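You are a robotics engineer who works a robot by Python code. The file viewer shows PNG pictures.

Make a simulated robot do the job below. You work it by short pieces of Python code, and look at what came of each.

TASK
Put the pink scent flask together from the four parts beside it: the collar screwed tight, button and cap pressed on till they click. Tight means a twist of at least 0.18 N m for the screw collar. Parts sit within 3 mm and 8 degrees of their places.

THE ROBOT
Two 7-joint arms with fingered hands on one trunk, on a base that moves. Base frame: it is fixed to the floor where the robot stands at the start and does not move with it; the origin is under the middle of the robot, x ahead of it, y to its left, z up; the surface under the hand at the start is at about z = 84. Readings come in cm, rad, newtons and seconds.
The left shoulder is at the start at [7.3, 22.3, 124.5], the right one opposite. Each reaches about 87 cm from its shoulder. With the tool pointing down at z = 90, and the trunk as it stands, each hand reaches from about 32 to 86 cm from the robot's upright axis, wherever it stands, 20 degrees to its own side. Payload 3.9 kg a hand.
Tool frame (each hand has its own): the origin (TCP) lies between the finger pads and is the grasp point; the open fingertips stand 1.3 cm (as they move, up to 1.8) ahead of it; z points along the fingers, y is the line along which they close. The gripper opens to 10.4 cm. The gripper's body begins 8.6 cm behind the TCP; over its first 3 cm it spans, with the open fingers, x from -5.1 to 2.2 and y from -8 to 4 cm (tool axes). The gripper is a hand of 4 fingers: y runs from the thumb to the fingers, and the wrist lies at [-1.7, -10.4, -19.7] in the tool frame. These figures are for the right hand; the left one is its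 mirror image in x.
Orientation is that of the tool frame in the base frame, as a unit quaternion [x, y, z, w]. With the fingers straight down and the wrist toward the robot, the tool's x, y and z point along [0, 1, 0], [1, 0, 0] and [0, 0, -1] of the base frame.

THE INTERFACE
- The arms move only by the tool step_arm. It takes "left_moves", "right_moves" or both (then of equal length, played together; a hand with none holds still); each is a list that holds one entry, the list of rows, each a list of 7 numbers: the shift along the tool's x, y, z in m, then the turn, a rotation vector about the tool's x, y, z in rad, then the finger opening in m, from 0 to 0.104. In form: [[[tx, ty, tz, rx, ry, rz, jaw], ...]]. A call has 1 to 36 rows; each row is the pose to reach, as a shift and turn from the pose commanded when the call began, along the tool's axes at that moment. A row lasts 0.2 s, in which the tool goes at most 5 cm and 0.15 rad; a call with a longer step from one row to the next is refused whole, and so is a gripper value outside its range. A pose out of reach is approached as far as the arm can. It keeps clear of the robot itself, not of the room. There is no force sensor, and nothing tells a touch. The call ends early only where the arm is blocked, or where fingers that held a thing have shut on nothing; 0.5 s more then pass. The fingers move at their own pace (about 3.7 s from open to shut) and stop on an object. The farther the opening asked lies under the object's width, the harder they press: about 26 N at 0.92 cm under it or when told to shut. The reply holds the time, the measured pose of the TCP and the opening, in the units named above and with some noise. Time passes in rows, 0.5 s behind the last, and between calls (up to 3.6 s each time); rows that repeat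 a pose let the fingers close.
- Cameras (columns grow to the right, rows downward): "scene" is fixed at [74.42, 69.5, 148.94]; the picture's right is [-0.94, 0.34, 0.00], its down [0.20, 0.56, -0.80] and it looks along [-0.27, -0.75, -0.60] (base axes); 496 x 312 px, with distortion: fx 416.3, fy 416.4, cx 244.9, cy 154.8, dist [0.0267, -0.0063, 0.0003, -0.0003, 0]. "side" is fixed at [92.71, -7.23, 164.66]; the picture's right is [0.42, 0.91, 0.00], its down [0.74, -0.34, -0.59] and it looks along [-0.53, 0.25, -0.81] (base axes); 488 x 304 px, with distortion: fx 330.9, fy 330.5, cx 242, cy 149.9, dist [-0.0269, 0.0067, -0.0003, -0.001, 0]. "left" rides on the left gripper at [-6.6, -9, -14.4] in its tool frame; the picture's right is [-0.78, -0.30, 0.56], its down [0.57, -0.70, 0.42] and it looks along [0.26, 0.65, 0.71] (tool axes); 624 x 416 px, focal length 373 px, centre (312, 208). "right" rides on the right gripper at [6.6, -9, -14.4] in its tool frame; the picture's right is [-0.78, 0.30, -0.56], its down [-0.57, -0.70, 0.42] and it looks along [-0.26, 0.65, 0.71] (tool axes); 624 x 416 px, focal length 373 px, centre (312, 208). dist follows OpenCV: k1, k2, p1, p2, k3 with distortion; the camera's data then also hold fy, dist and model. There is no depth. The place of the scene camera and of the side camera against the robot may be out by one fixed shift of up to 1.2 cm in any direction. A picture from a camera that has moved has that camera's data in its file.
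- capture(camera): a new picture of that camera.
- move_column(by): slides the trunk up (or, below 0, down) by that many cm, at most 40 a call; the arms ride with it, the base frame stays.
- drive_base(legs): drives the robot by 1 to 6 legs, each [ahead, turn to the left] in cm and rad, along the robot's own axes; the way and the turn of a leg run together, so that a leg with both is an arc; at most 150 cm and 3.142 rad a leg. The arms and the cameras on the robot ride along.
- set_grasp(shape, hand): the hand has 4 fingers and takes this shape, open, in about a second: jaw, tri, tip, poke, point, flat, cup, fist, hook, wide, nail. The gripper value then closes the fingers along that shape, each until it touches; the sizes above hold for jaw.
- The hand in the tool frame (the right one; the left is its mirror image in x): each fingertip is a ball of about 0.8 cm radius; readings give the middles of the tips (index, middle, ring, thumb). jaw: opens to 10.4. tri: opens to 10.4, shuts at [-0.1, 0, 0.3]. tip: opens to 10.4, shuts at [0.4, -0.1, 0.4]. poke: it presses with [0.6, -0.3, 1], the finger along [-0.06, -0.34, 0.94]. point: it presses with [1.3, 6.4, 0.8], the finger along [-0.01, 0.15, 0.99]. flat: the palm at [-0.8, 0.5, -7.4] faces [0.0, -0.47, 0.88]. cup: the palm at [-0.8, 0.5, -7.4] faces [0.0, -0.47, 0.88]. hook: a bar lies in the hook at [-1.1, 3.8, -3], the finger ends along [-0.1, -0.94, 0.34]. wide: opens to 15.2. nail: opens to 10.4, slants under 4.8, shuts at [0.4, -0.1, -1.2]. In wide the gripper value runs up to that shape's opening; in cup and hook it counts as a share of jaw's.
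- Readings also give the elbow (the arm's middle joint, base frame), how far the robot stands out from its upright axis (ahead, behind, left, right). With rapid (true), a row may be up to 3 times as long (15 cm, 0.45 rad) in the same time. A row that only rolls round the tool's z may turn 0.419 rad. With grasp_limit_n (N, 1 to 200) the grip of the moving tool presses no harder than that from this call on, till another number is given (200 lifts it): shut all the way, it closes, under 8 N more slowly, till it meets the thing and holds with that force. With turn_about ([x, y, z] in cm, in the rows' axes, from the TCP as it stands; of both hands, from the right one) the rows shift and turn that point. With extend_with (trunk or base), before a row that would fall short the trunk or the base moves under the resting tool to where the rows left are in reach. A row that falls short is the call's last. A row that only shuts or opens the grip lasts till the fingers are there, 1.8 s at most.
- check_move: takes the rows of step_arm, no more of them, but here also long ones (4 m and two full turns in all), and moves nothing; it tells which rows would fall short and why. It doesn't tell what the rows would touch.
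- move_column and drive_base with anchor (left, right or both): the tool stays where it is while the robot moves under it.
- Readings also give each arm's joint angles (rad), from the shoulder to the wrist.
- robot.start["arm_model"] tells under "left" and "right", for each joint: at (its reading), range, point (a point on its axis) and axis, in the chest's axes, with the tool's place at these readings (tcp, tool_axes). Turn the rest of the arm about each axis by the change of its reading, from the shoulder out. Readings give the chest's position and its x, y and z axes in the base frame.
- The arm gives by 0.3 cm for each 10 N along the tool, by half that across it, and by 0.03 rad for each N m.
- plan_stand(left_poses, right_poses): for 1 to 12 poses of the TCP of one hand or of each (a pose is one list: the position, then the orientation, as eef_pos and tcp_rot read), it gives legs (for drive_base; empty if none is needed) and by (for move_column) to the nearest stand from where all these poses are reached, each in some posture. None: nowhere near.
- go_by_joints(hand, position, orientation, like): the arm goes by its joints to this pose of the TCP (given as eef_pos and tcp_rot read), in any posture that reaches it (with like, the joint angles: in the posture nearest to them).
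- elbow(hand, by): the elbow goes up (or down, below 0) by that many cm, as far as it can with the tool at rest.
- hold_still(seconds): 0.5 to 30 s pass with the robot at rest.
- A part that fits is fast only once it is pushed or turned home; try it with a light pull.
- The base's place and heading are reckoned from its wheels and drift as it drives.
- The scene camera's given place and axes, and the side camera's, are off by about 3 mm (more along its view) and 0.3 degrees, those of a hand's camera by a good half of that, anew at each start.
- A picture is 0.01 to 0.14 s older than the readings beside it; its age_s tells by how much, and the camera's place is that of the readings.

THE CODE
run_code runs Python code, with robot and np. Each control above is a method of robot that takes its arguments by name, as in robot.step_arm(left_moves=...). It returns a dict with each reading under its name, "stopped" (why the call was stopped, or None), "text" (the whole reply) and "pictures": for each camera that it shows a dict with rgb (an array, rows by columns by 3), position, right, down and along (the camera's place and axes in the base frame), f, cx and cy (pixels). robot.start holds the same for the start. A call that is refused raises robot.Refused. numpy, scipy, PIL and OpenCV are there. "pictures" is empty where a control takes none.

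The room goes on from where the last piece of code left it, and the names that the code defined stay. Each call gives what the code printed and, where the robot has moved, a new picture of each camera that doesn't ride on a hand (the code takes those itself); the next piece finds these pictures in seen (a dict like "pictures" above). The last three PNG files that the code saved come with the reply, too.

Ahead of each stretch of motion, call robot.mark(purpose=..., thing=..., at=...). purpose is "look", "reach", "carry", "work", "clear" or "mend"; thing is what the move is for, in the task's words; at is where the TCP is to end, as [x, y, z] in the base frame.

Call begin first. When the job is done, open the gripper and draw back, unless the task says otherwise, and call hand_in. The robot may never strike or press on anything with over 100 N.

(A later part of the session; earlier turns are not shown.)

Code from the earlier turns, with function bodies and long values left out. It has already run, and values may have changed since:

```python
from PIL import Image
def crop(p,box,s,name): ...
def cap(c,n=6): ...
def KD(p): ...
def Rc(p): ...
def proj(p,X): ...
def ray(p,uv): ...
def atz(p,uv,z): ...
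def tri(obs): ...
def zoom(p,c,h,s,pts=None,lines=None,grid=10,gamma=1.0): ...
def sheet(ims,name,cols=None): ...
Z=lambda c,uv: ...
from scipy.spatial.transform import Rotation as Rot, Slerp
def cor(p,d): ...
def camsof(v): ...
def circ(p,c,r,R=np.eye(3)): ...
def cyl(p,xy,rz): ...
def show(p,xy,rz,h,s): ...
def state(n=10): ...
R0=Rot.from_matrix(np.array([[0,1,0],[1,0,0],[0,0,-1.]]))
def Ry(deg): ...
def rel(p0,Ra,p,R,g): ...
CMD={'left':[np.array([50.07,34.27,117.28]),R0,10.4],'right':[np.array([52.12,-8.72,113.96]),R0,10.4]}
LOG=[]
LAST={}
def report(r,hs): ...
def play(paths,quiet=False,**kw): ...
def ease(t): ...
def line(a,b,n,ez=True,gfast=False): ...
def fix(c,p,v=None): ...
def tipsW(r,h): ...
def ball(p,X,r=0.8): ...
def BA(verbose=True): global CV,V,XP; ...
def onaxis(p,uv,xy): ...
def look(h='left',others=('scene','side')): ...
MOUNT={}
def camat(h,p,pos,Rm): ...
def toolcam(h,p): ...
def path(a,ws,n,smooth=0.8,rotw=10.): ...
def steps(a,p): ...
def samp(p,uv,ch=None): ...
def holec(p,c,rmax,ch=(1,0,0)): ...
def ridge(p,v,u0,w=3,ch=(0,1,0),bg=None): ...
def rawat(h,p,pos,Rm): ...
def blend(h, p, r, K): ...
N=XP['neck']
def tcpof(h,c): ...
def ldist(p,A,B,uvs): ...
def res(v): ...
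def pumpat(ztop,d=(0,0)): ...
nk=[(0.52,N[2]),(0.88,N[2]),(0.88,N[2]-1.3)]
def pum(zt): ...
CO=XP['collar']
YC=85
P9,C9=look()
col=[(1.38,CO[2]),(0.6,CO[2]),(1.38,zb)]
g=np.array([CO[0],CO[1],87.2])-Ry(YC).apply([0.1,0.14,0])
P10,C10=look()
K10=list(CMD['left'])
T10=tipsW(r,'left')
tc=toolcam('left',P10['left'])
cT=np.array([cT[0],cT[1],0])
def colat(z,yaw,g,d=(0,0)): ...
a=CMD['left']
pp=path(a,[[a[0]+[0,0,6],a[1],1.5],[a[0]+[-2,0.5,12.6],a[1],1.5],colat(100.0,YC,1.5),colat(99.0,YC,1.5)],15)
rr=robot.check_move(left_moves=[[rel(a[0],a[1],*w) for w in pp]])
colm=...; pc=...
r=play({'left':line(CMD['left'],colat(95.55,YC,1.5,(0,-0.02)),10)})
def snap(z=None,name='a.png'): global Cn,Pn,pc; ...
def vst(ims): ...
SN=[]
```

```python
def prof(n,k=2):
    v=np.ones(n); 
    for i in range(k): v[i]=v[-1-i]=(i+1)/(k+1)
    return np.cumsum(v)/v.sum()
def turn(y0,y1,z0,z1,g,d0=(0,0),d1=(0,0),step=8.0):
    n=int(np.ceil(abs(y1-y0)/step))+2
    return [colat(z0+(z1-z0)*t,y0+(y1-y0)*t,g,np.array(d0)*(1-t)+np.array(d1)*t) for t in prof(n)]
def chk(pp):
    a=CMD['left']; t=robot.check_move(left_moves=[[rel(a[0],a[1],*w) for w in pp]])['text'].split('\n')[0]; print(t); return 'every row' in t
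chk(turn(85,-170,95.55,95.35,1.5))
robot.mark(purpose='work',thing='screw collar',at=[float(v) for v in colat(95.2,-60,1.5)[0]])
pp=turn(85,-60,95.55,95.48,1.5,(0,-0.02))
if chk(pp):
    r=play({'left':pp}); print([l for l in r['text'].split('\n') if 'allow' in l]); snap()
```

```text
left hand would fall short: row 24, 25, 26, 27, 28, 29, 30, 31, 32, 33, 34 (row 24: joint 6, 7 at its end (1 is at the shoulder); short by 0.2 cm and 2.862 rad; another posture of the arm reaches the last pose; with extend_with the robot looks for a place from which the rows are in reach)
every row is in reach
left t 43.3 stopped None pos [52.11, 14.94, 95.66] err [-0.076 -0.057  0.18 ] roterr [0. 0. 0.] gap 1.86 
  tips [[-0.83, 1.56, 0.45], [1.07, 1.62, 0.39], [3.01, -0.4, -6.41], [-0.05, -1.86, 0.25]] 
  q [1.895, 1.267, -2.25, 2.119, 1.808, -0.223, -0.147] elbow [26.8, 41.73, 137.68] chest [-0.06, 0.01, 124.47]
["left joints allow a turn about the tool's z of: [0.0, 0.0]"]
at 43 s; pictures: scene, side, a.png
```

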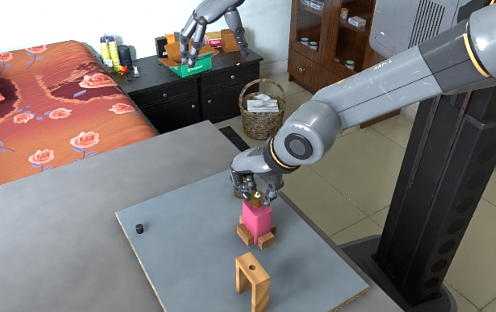

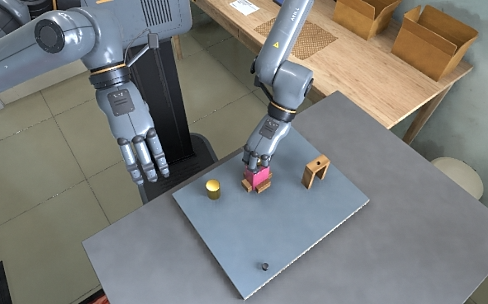

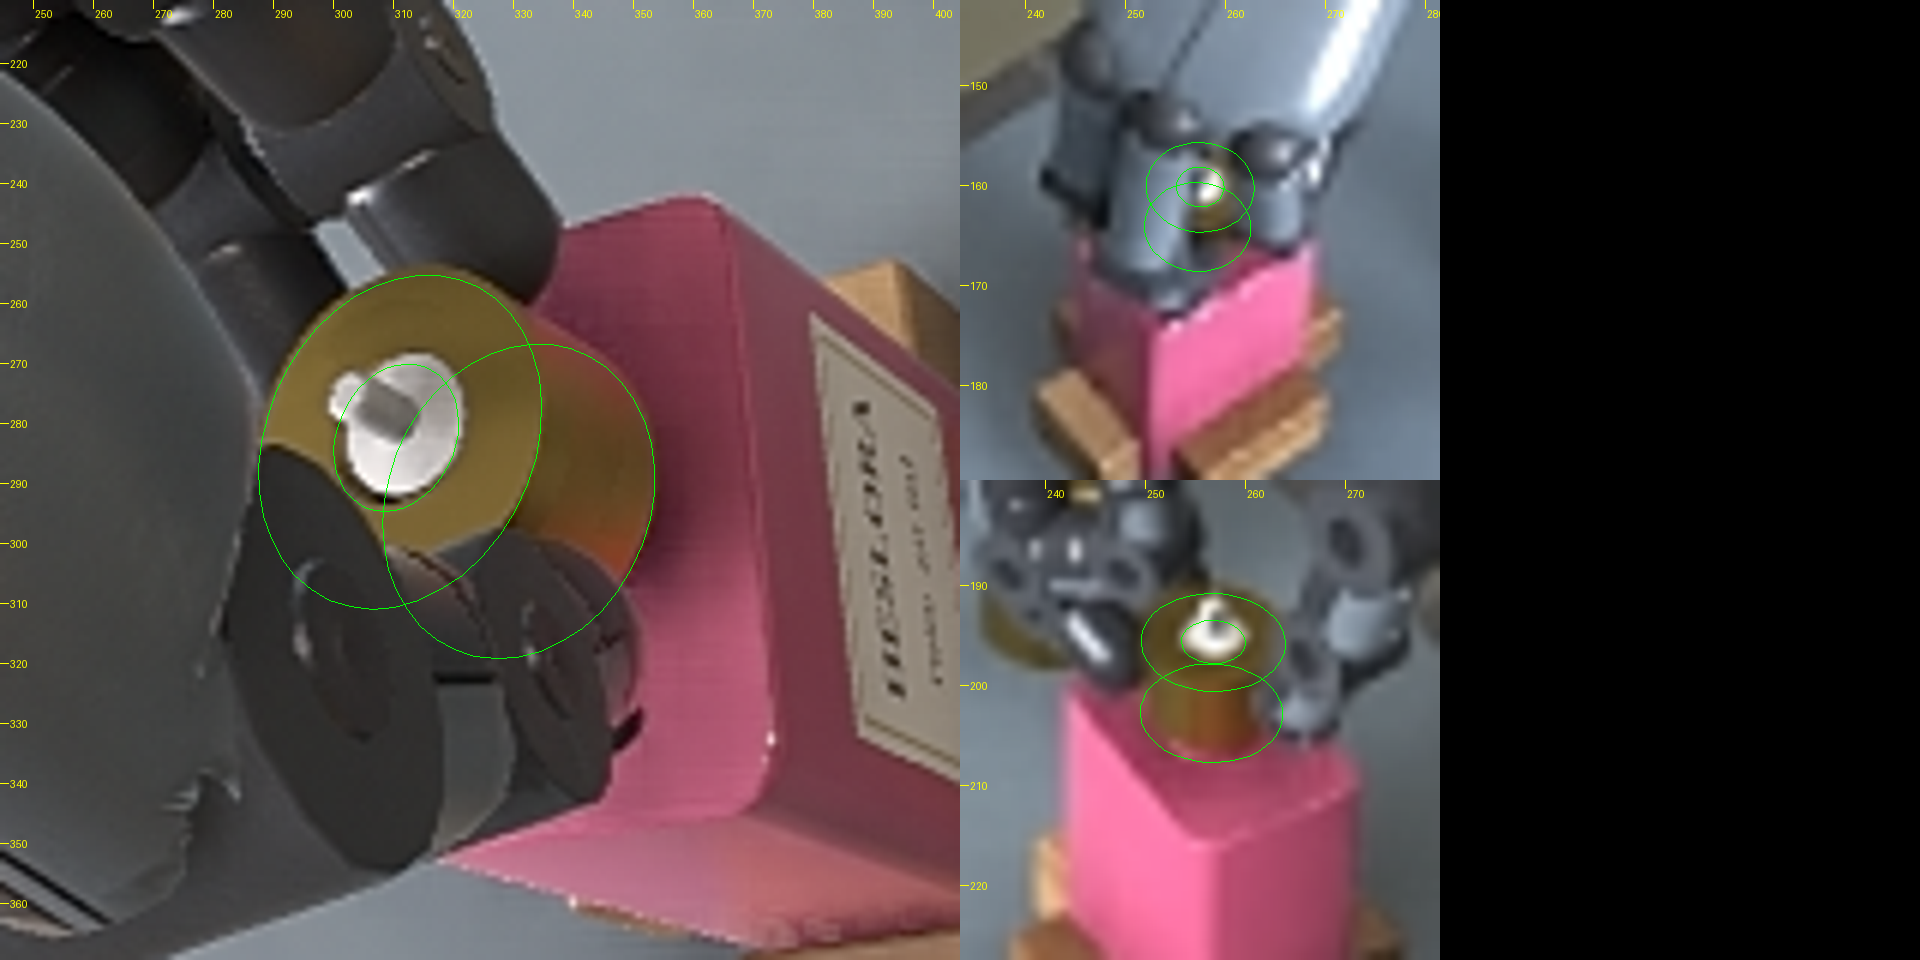

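```python
r=robot.elbow(hand='left',by=-22); report(r,['left']); print([l for l in r['text'].split('\n') if 'allow' in l])
for y1 in [-190,-180,-170,-160,-150]:
    pp=turn(-60,y1,95.48,95.38,1.5)
    if chk(pp): break
print(y1); snap()
```

```text
left t 45.6 stopped None pos [52.09, 14.94, 95.62] err [-0.096 -0.057  0.14 ] roterr [-0.004 -0.001 -0.002] gap 1.92 
  tips [[-0.83, 1.56, 0.45], [1.07, 1.62, 0.39], [3.01, -0.4, -6.41], [-0.02, -1.91, 0.18]] 
  q [0.538, 1.15, -0.684, 2.11, 1.318, -0.977, -0.159] elbow [20.76, 46.41, 114.98] chest [-0.07, 0.03, 124.49]
[]
every row is in reach
-190
at 46 s; pictures: scene, side, a.png
```

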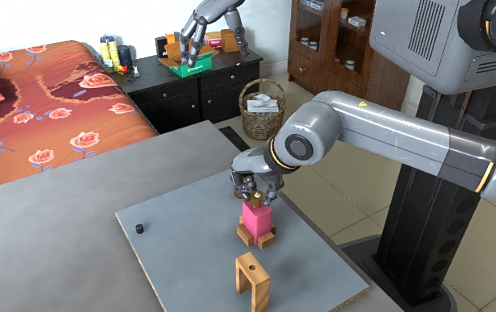

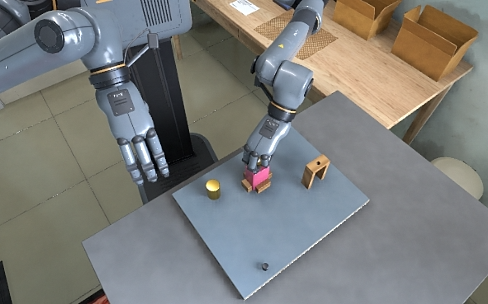

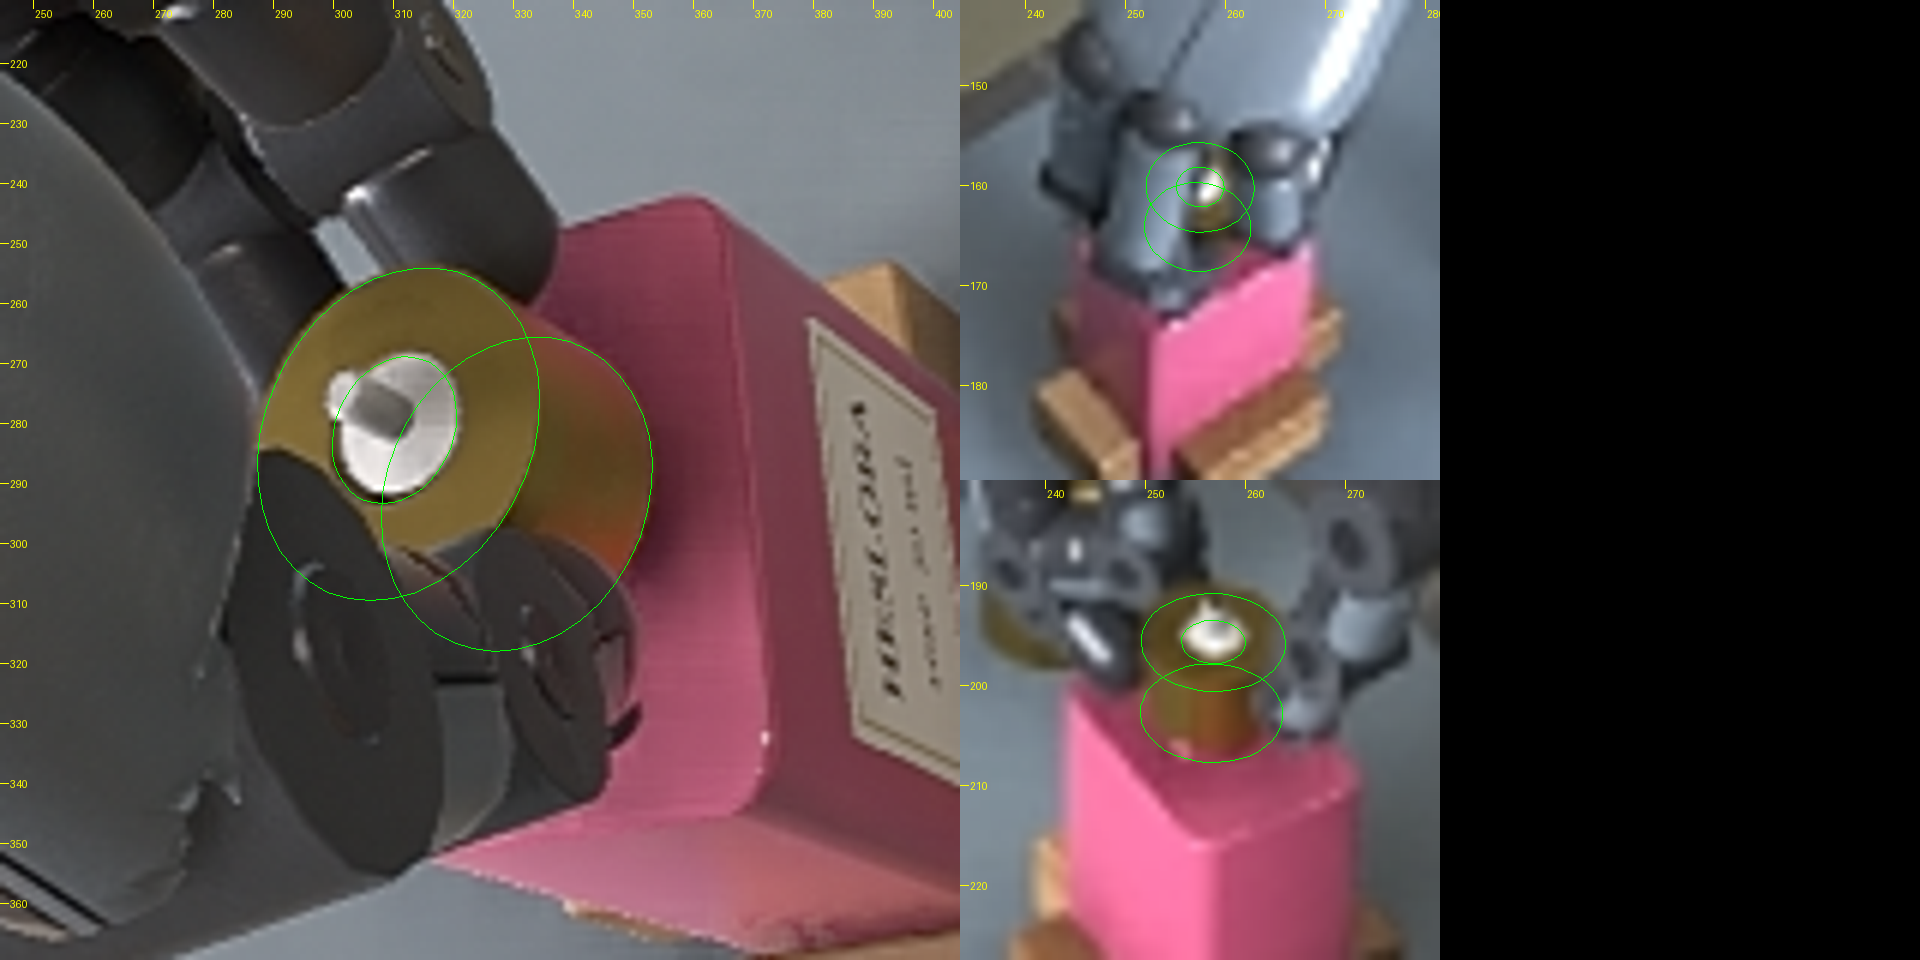

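```python
robot.mark(purpose='work',thing='screw collar',at=[float(v) for v in colat(95.38,-178,1.5)[0]])
r=play({'left':turn(-60,-178,95.48,95.38,1.5)}); print([l for l in r['text'].split('\n') if 'allow' in l]); snap()
```

```text
left t 49.5 stopped None pos [52.24, 15.24, 95.51] err [-0.065  0.138  0.13 ] roterr [ 0.001  0.001 -0.004] gap 1.92 
  tips [[-0.83, 1.56, 0.45], [1.07, 1.62, 0.39], [3.01, -0.4, -6.41], [-0.02, -1.91, 0.18]] 
  q [1.23, 0.768, -1.201, 1.417, 1.951, -1.887, -2.173] elbow [35.05, 34.67, 120.98] chest [-0.07, 0.01, 124.49]
["left joints allow a turn about the tool's z of: [1.047, -4.712]"]
at 49 s; pictures: scene, side, a.png
```

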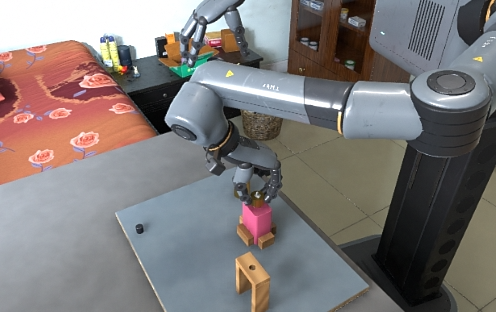

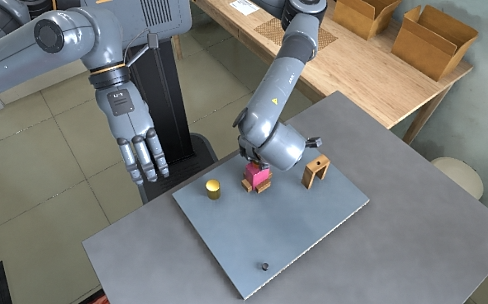

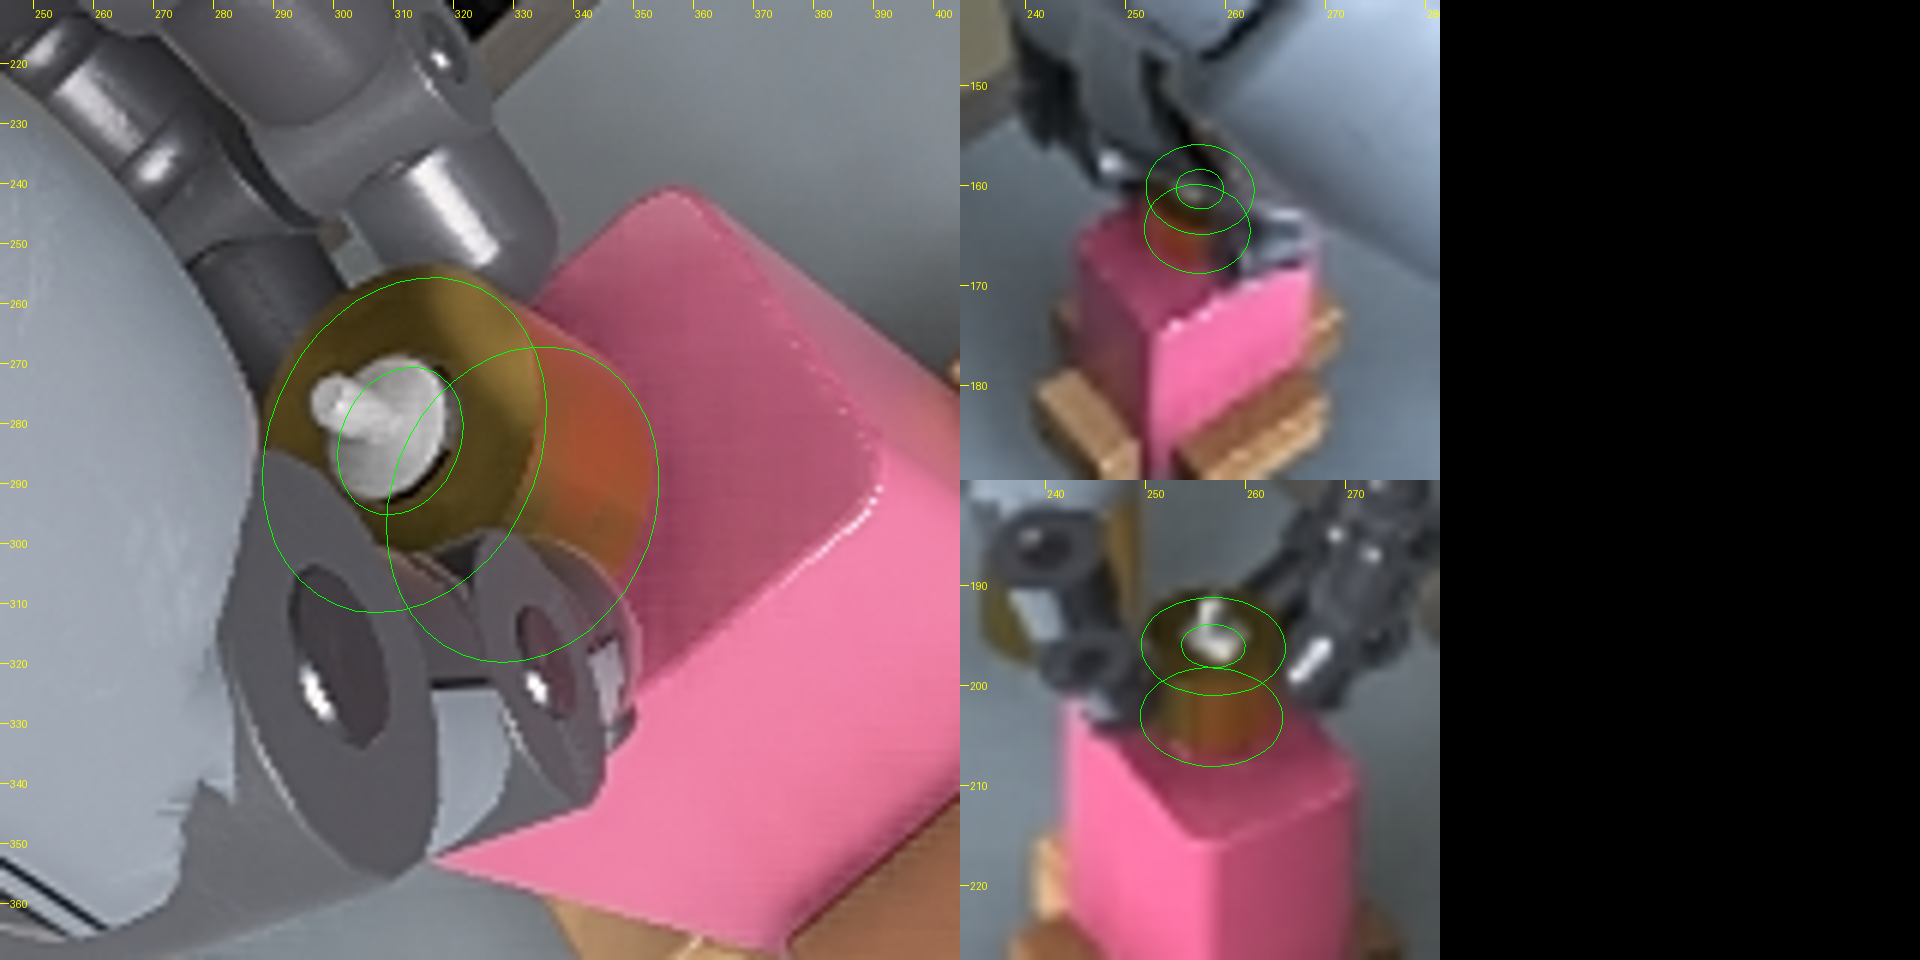

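```python
def yawof(Rm): return np.degrees((Rm*R0.inv()).as_rotvec()[2])
def rows_of(h,pp):
    a=CMD[h]; rows=[rel(a[0],a[1],*w) for w in pp]; prev=np.zeros(3)
    for row in rows:
        v=np.array(row[3:6]); n=np.linalg.norm(v)
        if n>1e-9:
            c=[v/n*(n+2*np.pi*k) for k in (-2,-1,0,1)]; v=min(c,key=lambda x:np.linalg.norm(x-prev))
        row[3:6]=[float(x) for x in v]; prev=v
    return rows
def play(paths,quiet=False,**kw):
    r=robot.step_arm(**{h+'_moves':[rows_of(h,p)] for h,p in paths.items()},**kw)
    for h,p in paths.items(): CMD[h]=[np.array(p[-1][0],float),p[-1][1],p[-1][2]]
    LOG.append((r,{h:list(CMD[h]) for h in CMD}))
    report(r,paths)
    if r['stopped']: print(r['text'])
    return r
def chk(pp):
    t=robot.check_move(left_moves=[rows_of('left',pp)])['text'].split('\n')[0]; print(len(pp),t); return 'every row' in t
for y1 in [-210,-220,-230,-240]: chk(turn(-178,y1,95.38,95.34,1.5))
for yb in [40,55,70]:
    ys=list(np.linspace(-178,-220,3))[1:]+list(np.linspace(-220,yb,18))[1:]+list(np.linspace(yb,-220,18))[1:]
    chk([colat(95.3,y,1.5) for y in ys])
```

```text
6 every row is in reach
8 every row is in reach
9 every row is in reach
10 every row is in reach
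36 every row is in reach
36 every row is in reach
36 every row is in reach
at 49 s; pictures: scene, side
```

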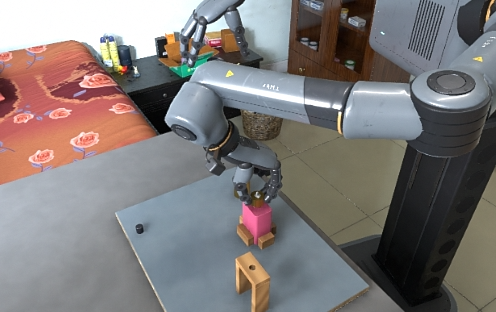

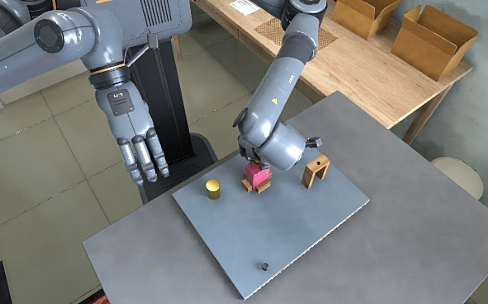

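```python
robot.mark(purpose='work',thing='screw collar',at=[float(v) for v in colat(95.35,-220,1.5)[0]])
r=play({'left':turn(-178,-220,95.38,95.35,1.5,(0,0),(0,-0.02))}); print([l for l in r['text'].split('\n') if 'allow' in l]); snap()
sheet([zoom(s_[1],(310,281),20,12,grid=5,gamma=.8) for s_ in SN],'b.png',3)
```

```text
left t 51.4 stopped None pos [52.31, 15.13, 95.35] err [-0.047  0.09   0.   ] roterr [-0.001  0.002  0.001] gap 1.92 
  tips [[-0.83, 1.56, 0.45], [1.07, 1.62, 0.39], [3.01, -0.4, -6.41], [-0.02, -1.91, 0.18]] 
  q [1.463, 0.731, -1.546, 1.543, 1.857, -1.88, -2.745] elbow [36.3, 31.81, 126.23] chest [-0.05, -0.01, 124.5]
["left joints allow a turn about the tool's z of: [0.349, -2.618]"]
at 51 s; pictures: scene, side, a.png, b.png
```

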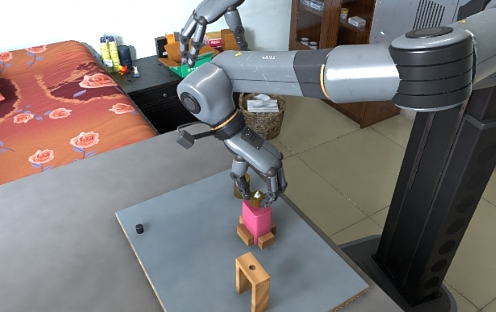

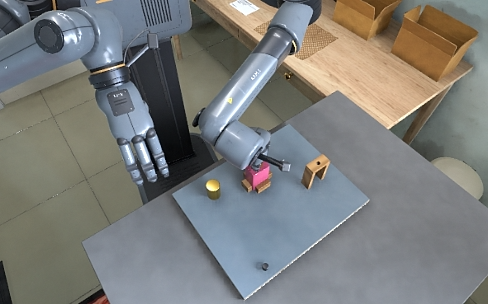

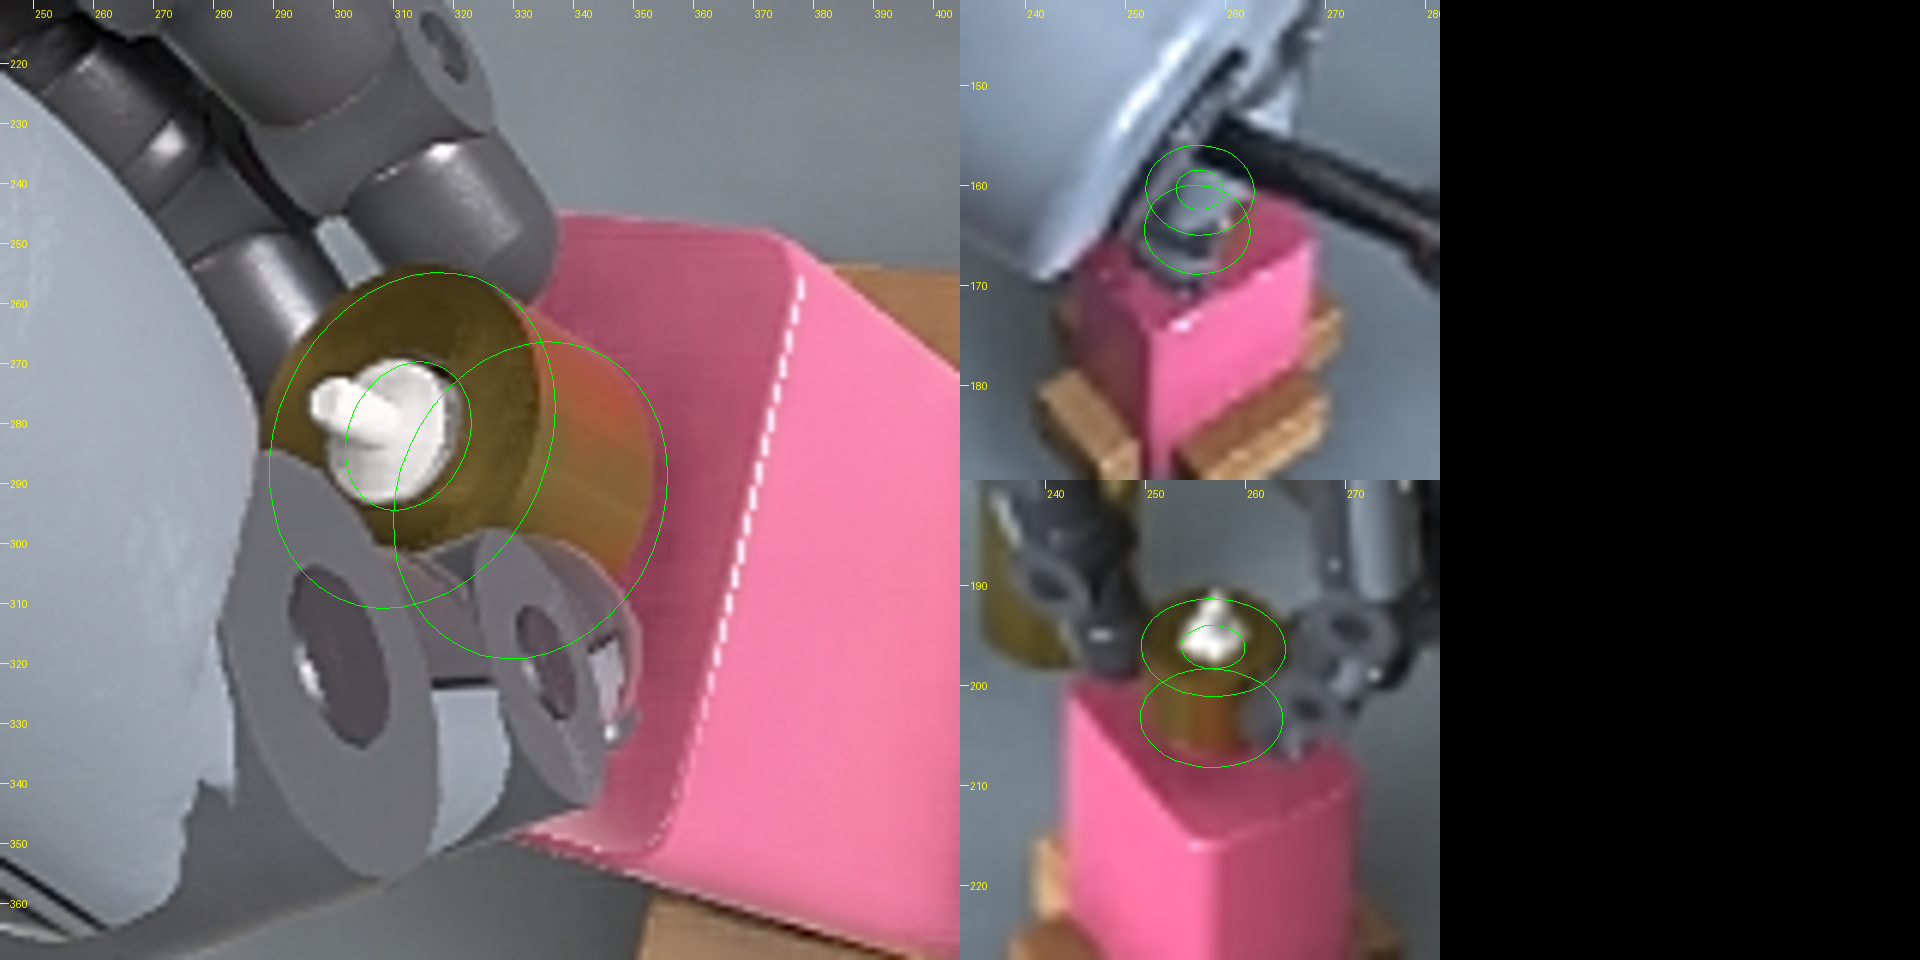

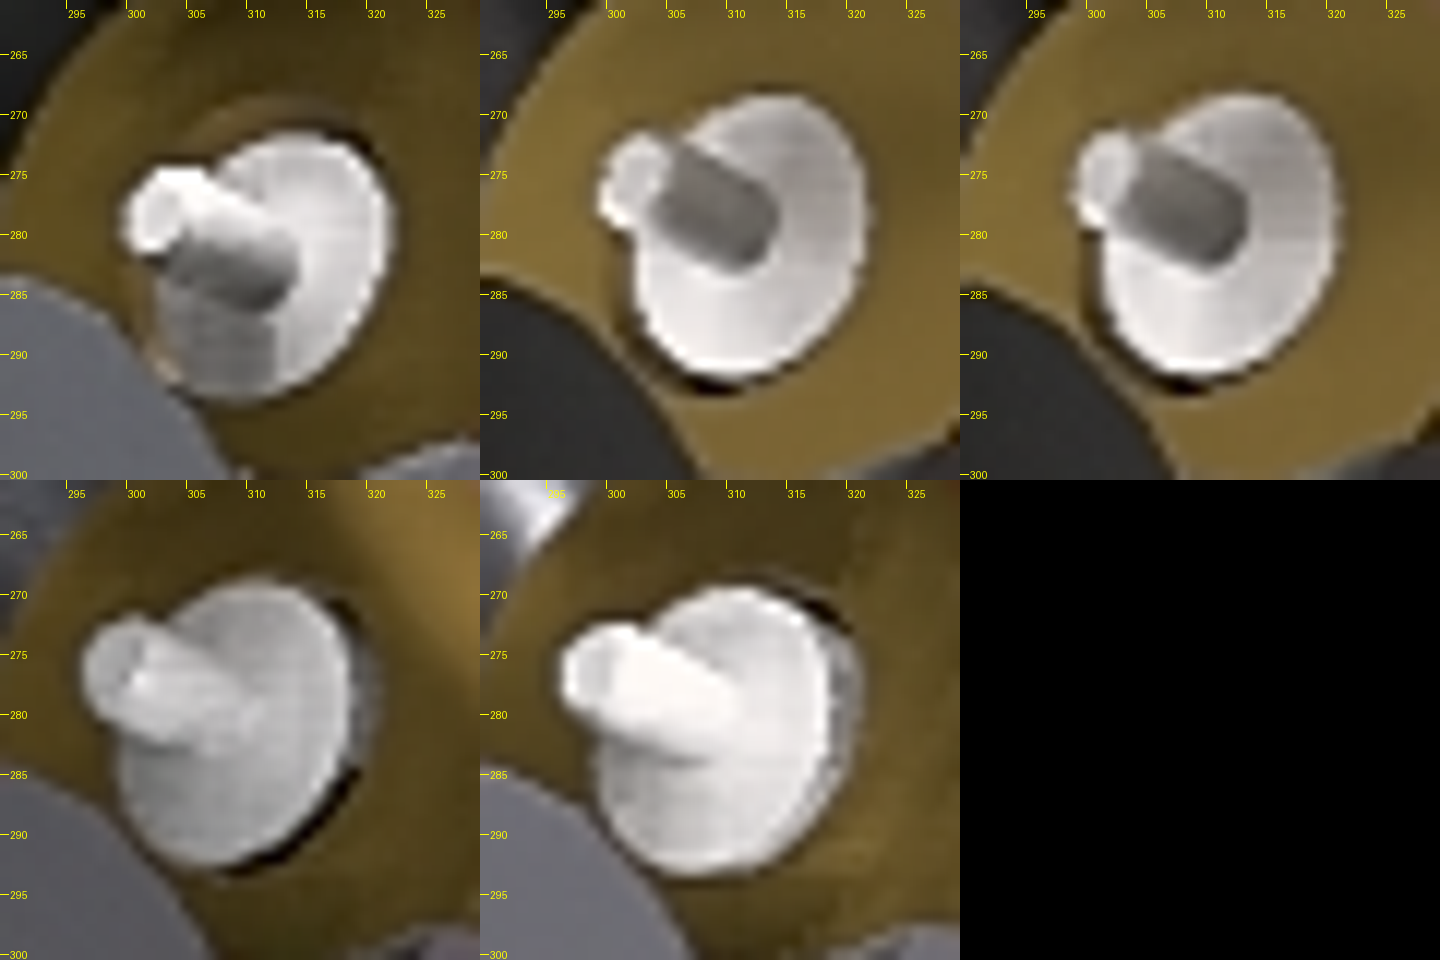

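```python
def back(y0,y1,step=12,go=4.6):
    a=CMD['left']; p=np.array([N[0],N[1]-0.03,a[0][2]+0.05])
    n=int(np.ceil(abs(y1-y0)/step))+2
    return [[a[0],a[1],go]]*2+[[p,a[1],go]]+[[p,Ry(y0+(y1-y0)*t),go] for t in prof(n)]
for yb in [50,60]:
    chk(back(-220,yb)); chk(back(-220,yb,step=9.3))
```

```text
28 every row is in reach
35 every row is in reach
29 every row is in reach
36 every row is in reach
at 51 s; pictures: scene, side
```

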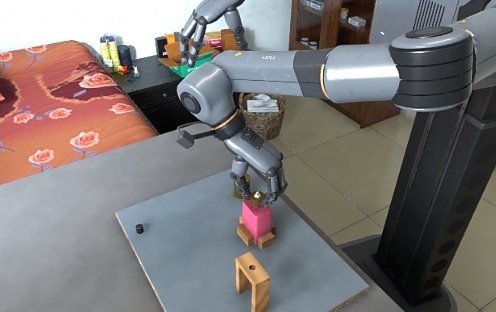

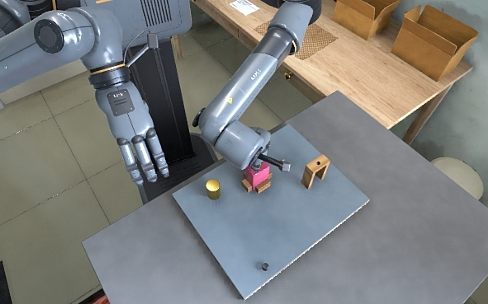

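```python
AM=robot.start['arm_model']['left']
def fk(q):
    Rm=np.eye(3); t=np.zeros(3); pts=[];axs=[]
    for i in range(7):
        a=np.array(AM['axis'][i]); a=a/np.linalg.norm(a); p=np.array(AM['point'][i])
        pts.append(Rm@p+t); axs.append(Rm@a)
        Ri=Rot.from_rotvec(a*(q[i]-AM['at'][i])).as_matrix(); t=t+Rm@(p-Ri@p); Rm=Rm@Ri
    ch=np.array([0,0,124.5]); return Rm@np.array(AM['tcp'])+t+ch,Rm@np.array(AM['tool_axes']).T,np.array(pts)+ch,np.array(axs)
def sim(q,y0,y1):
    q=np.array(q,float); p0=fk(q)[0]; out=[]
    for k,y in enumerate(np.linspace(y0,y1,int(abs(y1-y0))+1)):
        for it in range(3):
            p,Rm,pts,axs=fk(q); J=np.vstack([np.cross(axs,p-pts).T/100,axs.T])
            e=np.r_[(p0-p)/100,(Ry(y)*Rot.from_matrix(Rm).inv()).as_rotvec()]; q=q+np.linalg.pinv(J)@e
        if k%30==0 or y==y1: print(round(y),q,fk(q)[2][3])
    return q
sim([1.545, 0.841, -1.719, 1.944, 1.379, -1.761, 2.896],85,-60); print()
sim([0.538, 1.15, -0.684, 2.11, 1.318, -0.977, -0.159],-60,-220); print()
sim(LAST['left_joint angles'],-220,50)
```

```text
85 [ 1.544  0.841 -1.717  1.942  1.383 -1.761  2.897] [ 35.315  33.864 129.012]
55 [ 1.574  0.975 -1.833  2.144  1.057 -1.572  2.541] [ 33.413  37.009 130.504]
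25 [ 1.583  1.147 -1.948  2.266  0.732 -1.275  2.155] [ 30.27   40.879 131.574]
-5 [ 1.585  1.312 -2.031  2.282  0.536 -0.862  1.721] [ 26.654  44.064 132.315]
-35 [ 1.696  1.368 -2.171  2.207  0.657 -0.399  1.165] [ 25.193  44.584 134.201]
-60 [ 2.11   1.078 -2.676  2.072  0.959  0.159  0.762] [ 28.594  37.25  141.598]

-60 [ 0.54   1.149 -0.686  2.111  1.312 -0.98  -0.152] [ 20.567  46.616 115.167]
-90 [ 0.674  1.051 -0.681  1.893  1.696 -1.223 -0.817] [ 24.069  44.458 115.022]
-120 [ 0.826  0.91  -0.735  1.664  1.837 -1.553 -1.306] [ 28.256  40.862 115.014]
-150 [ 0.963  0.777 -0.827  1.493  1.842 -1.844 -1.725] [ 31.734  36.875 115.713]
-180 [ 1.058  0.682 -0.938  1.434  1.759 -2.053 -2.135] [ 33.806  33.719 116.519]
-210 [ 1.113  0.651 -1.062  1.507  1.61  -2.161 -2.553] [ 34.627  32.416 117.237]
-220 [ 1.126  0.658 -1.107  1.557  1.549 -2.174 -2.695] [ 34.709  32.443 117.525]

-220 [ 1.463  0.732 -1.546  1.546  1.855 -1.879 -2.746] [ 36.38   31.596 126.302]
-190 [ 1.426  0.761 -1.484  1.419  2.056 -1.808 -2.386] [ 35.99   32.607 125.725]
-160 [ 1.387  0.866 -1.443  1.424  2.205 -1.624 -2.017] [ 34.625  35.531 125.799]
-130 [ 1.353  1.031 -1.439  1.56   2.284 -1.328 -1.639] [ 32.018  39.552 126.644]
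-100 [ 1.357  1.213 -1.5    1.783  2.25  -0.945 -1.201] [ 28.601  43.148 128.43 ]
-70 [ 1.476  1.355 -1.725  2.048  1.911 -0.526 -0.491] [ 25.736  44.994 131.347]
-40 [ 1.381  1.423 -1.789  2.219  0.895 -0.492  0.777] [ 23.76   46.527 130.117]
-10 [ 1.243  1.36  -1.668  2.283  0.561 -0.901  1.468] [ 24.671  46.27  127.482]
20 [ 1.242  1.196 -1.618  2.27   0.619 -1.353  1.935] [ 28.173  43.673 125.572]
50 [ 1.248  1.008 -1.534  2.157  0.844 -1.717  2.352] [ 31.642  39.891 123.608]
at 51 s; pictures: none, as the robot has not moved
```

```python
robot.mark(purpose='reach',thing='screw collar',at=[float(v) for v in colat(95.45,40,1.5)[0]])
r=play({'left':back(-220,40,step=10)}); print([l for l in r['text'].split('\n') if 'allow' in l]); snap(95.4)
```

```text
left t 59.1 stopped None pos [52.28, 15.08, 95.35] err [ 0.003  0.097 -0.05 ] roterr [ 0.004  0.    -0.001] gap 4.54 
  tips [[-1.05, 3.09, 0.44], [1.04, 2.99, 0.43], [3.07, -0.72, -5.31], [-0.01, -3.21, 0.32]] 
  q [1.29, 1.07, -1.606, 2.208, 0.777, -1.595, 2.234] elbow [30.91, 40.79, 124.91] chest [0.03, 0.0, 124.38]
["left joints allow a turn about the tool's z of: [1.571, -0.873]"]
at 59 s; pictures: scene, side, a.png
```

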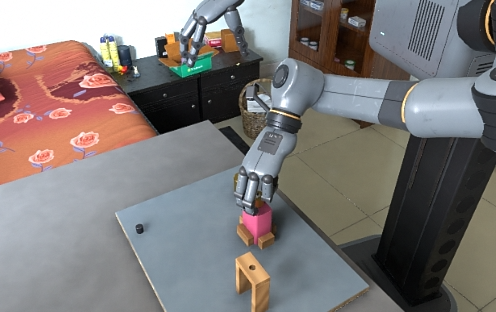

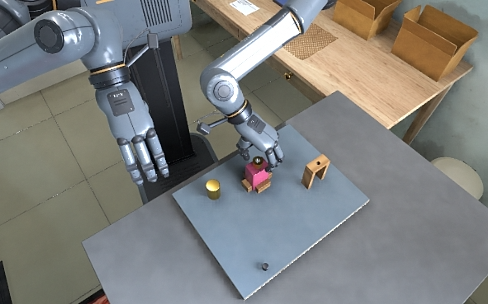

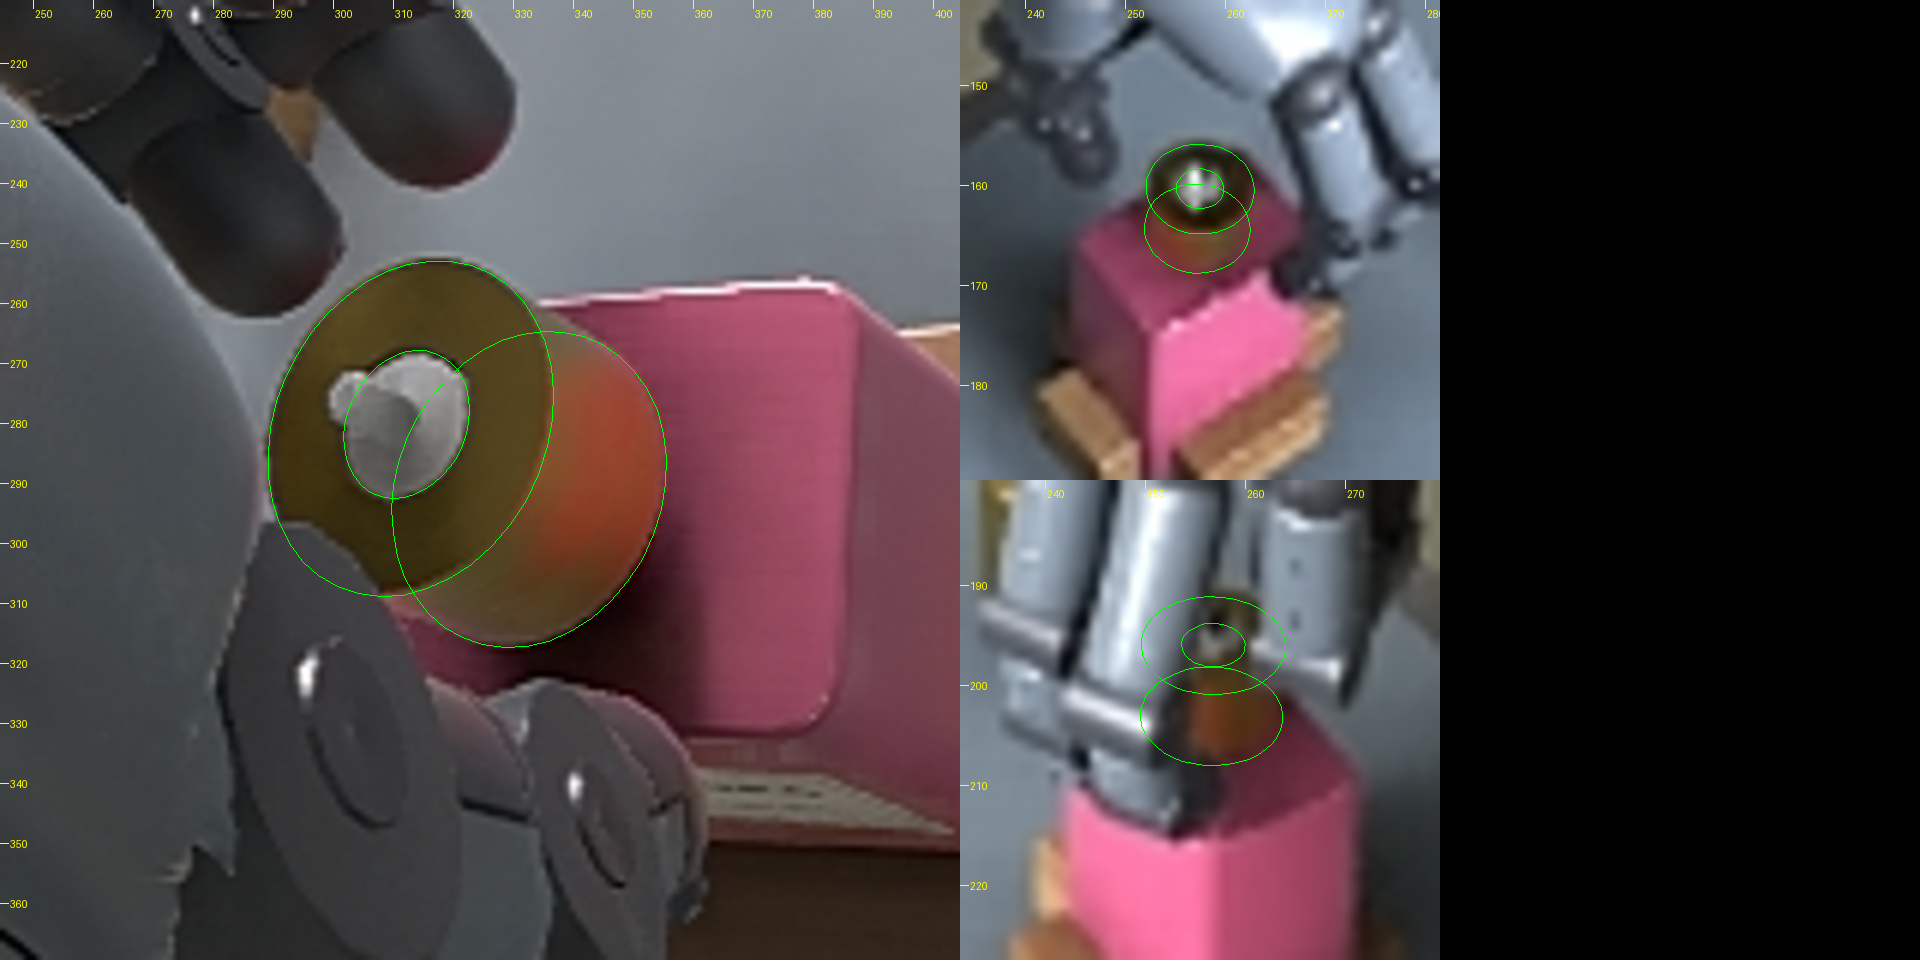

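```python
sheet([zoom(s_[0]['scene'],(257,199),14,14,grid=5,gamma=.8) for s_ in SN]+[zoom(P9['scene'],(257,199),14,14,grid=5,gamma=.8)],'a.png',4)
sheet([zoom(s_[1],(318,284),40,6,grid=10,gamma=.8) for s_ in SN],'b.png',3)
for s_ in SN:
    K=s_[3]; print(K[0],s_[2]['left_eef_pos'],s_[0]['left']['position']-K[1].apply(MOUNT['left'][0]))
```

```text
[52.362 14.955 95.55 ] [52.35, 15.07, 95.83] [52.192 15.003 95.6  ]
[52.186 14.997 95.48 ] [52.11, 14.94, 95.66] [52.037 14.925 95.53 ]
[52.186 14.997 95.48 ] [52.09, 14.94, 95.62] [51.997 15.105 95.54 ]
[52.305 15.102 95.38 ] [52.24, 15.24, 95.51] [52.207 15.129 95.45 ]
[52.357 15.04  95.35 ] [52.31, 15.13, 95.35] [52.131 15.075 95.41 ]
[52.277 14.983 95.4  ] [52.28, 15.08, 95.35] [52.246 14.963 95.35 ]
at 59 s; pictures: a.png, b.png
```

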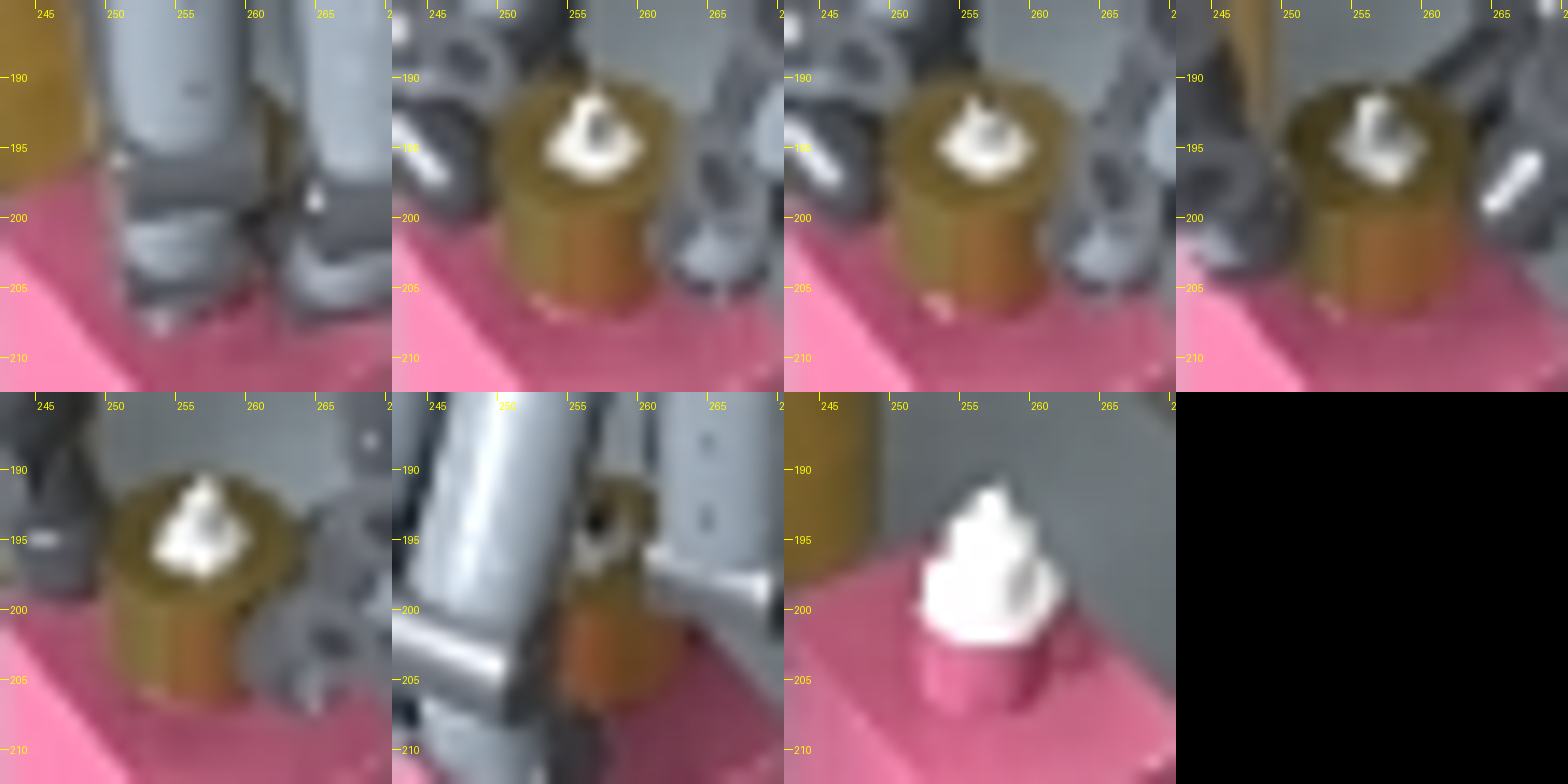

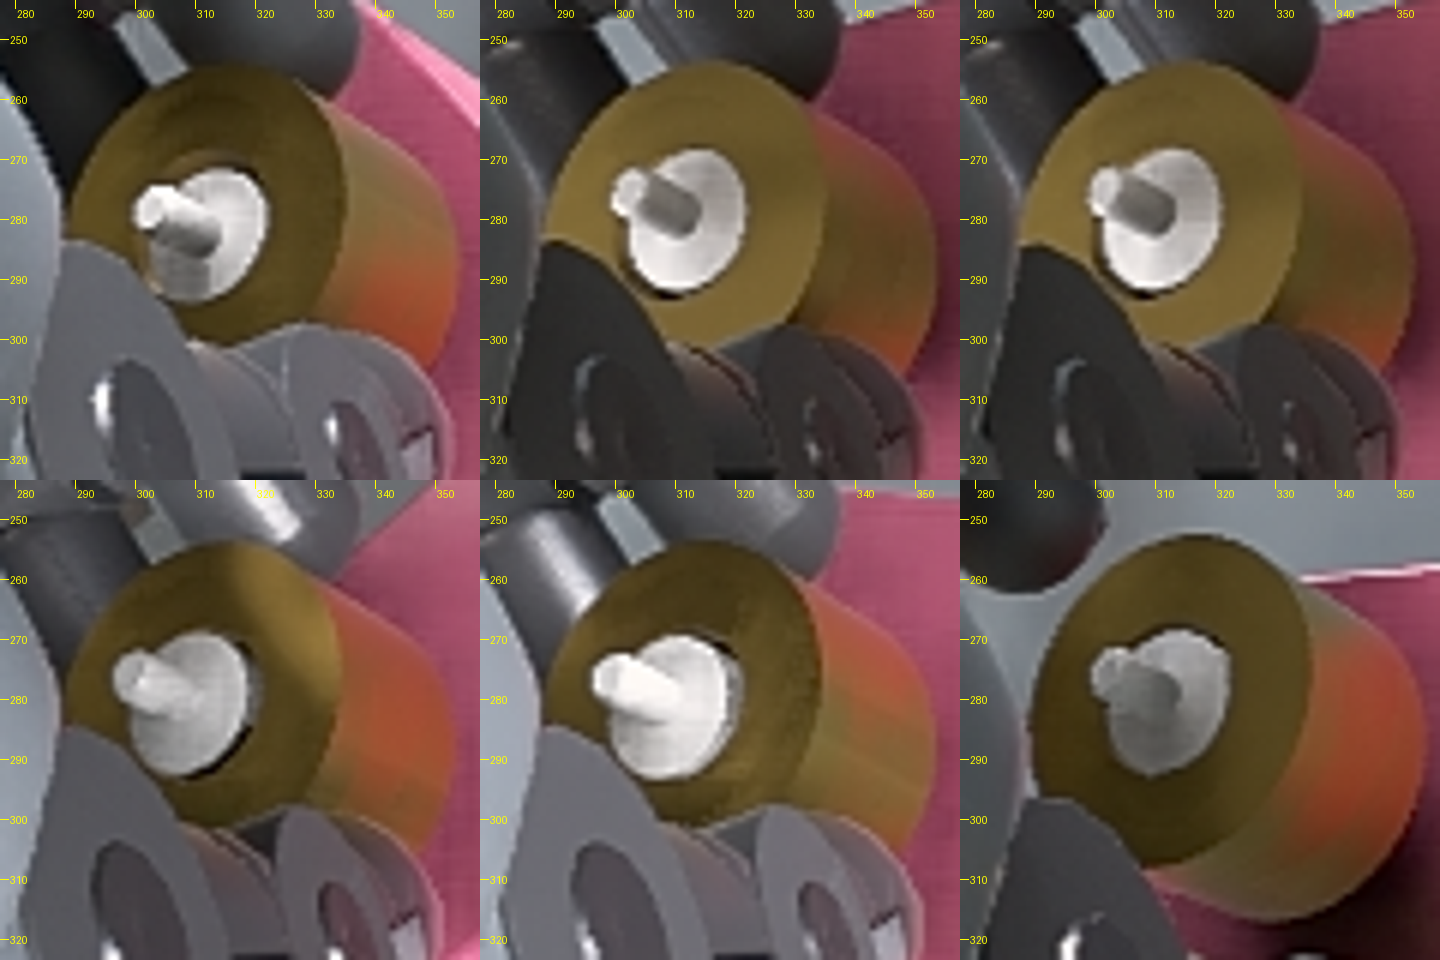

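```python
r=robot.elbow(hand='left',by=-10); report(r,['left'])
robot.mark(purpose='work',thing='screw collar',at=[float(v) for v in colat(95.3,-50,1.2)[0]])
D=(-0.04,-0.02)
w=colat(95.4,40,1.2,D)
chk([w]+turn(40,-220,95.4,95.2,1.2,D,D))
r=play({'left':[w]*6+turn(40,-50,95.4,95.32,1.2,D,(-0.04,0))},grasp_limit_n=16); print([l for l in r['text'].split('\n') if 'allow' in l]); snap()
```

```text
left t 60.4 stopped None pos [52.26, 15.06, 95.31] err [-0.017  0.077 -0.09 ] roterr [ 0.003  0.001 -0.001] gap 4.54 
  tips [[-1.05, 3.09, 0.44], [1.04, 2.99, 0.43], [3.07, -0.72, -5.31], [-0.01, -3.21, 0.32]] 
  q [0.862, 0.949, -1.182, 2.166, 0.55, -1.801, 1.997] elbow [27.91, 41.27, 115.12] chest [-0.02, -0.0, 124.45]
36 every row is in reach
left t 65.5 stopped None pos [52.09, 14.96, 95.29] err [-0.061 -0.021 -0.03 ] roterr [-0.002 -0.005  0.002] gap 1.85 
  tips [[-0.77, 1.64, 0.41], [1.14, 1.6, 0.4], [2.98, -0.32, -6.4], [0.02, -1.94, 0.16]] 
  q [0.972, 1.391, -1.274, 2.19, 1.185, -0.632, 0.276] elbow [22.42, 47.82, 124.77] chest [-0.01, 0.01, 124.47]
["left joints allow a turn about the tool's z of: [3.316, -2.443]"]
at 66 s; pictures: scene, side, a.png
```

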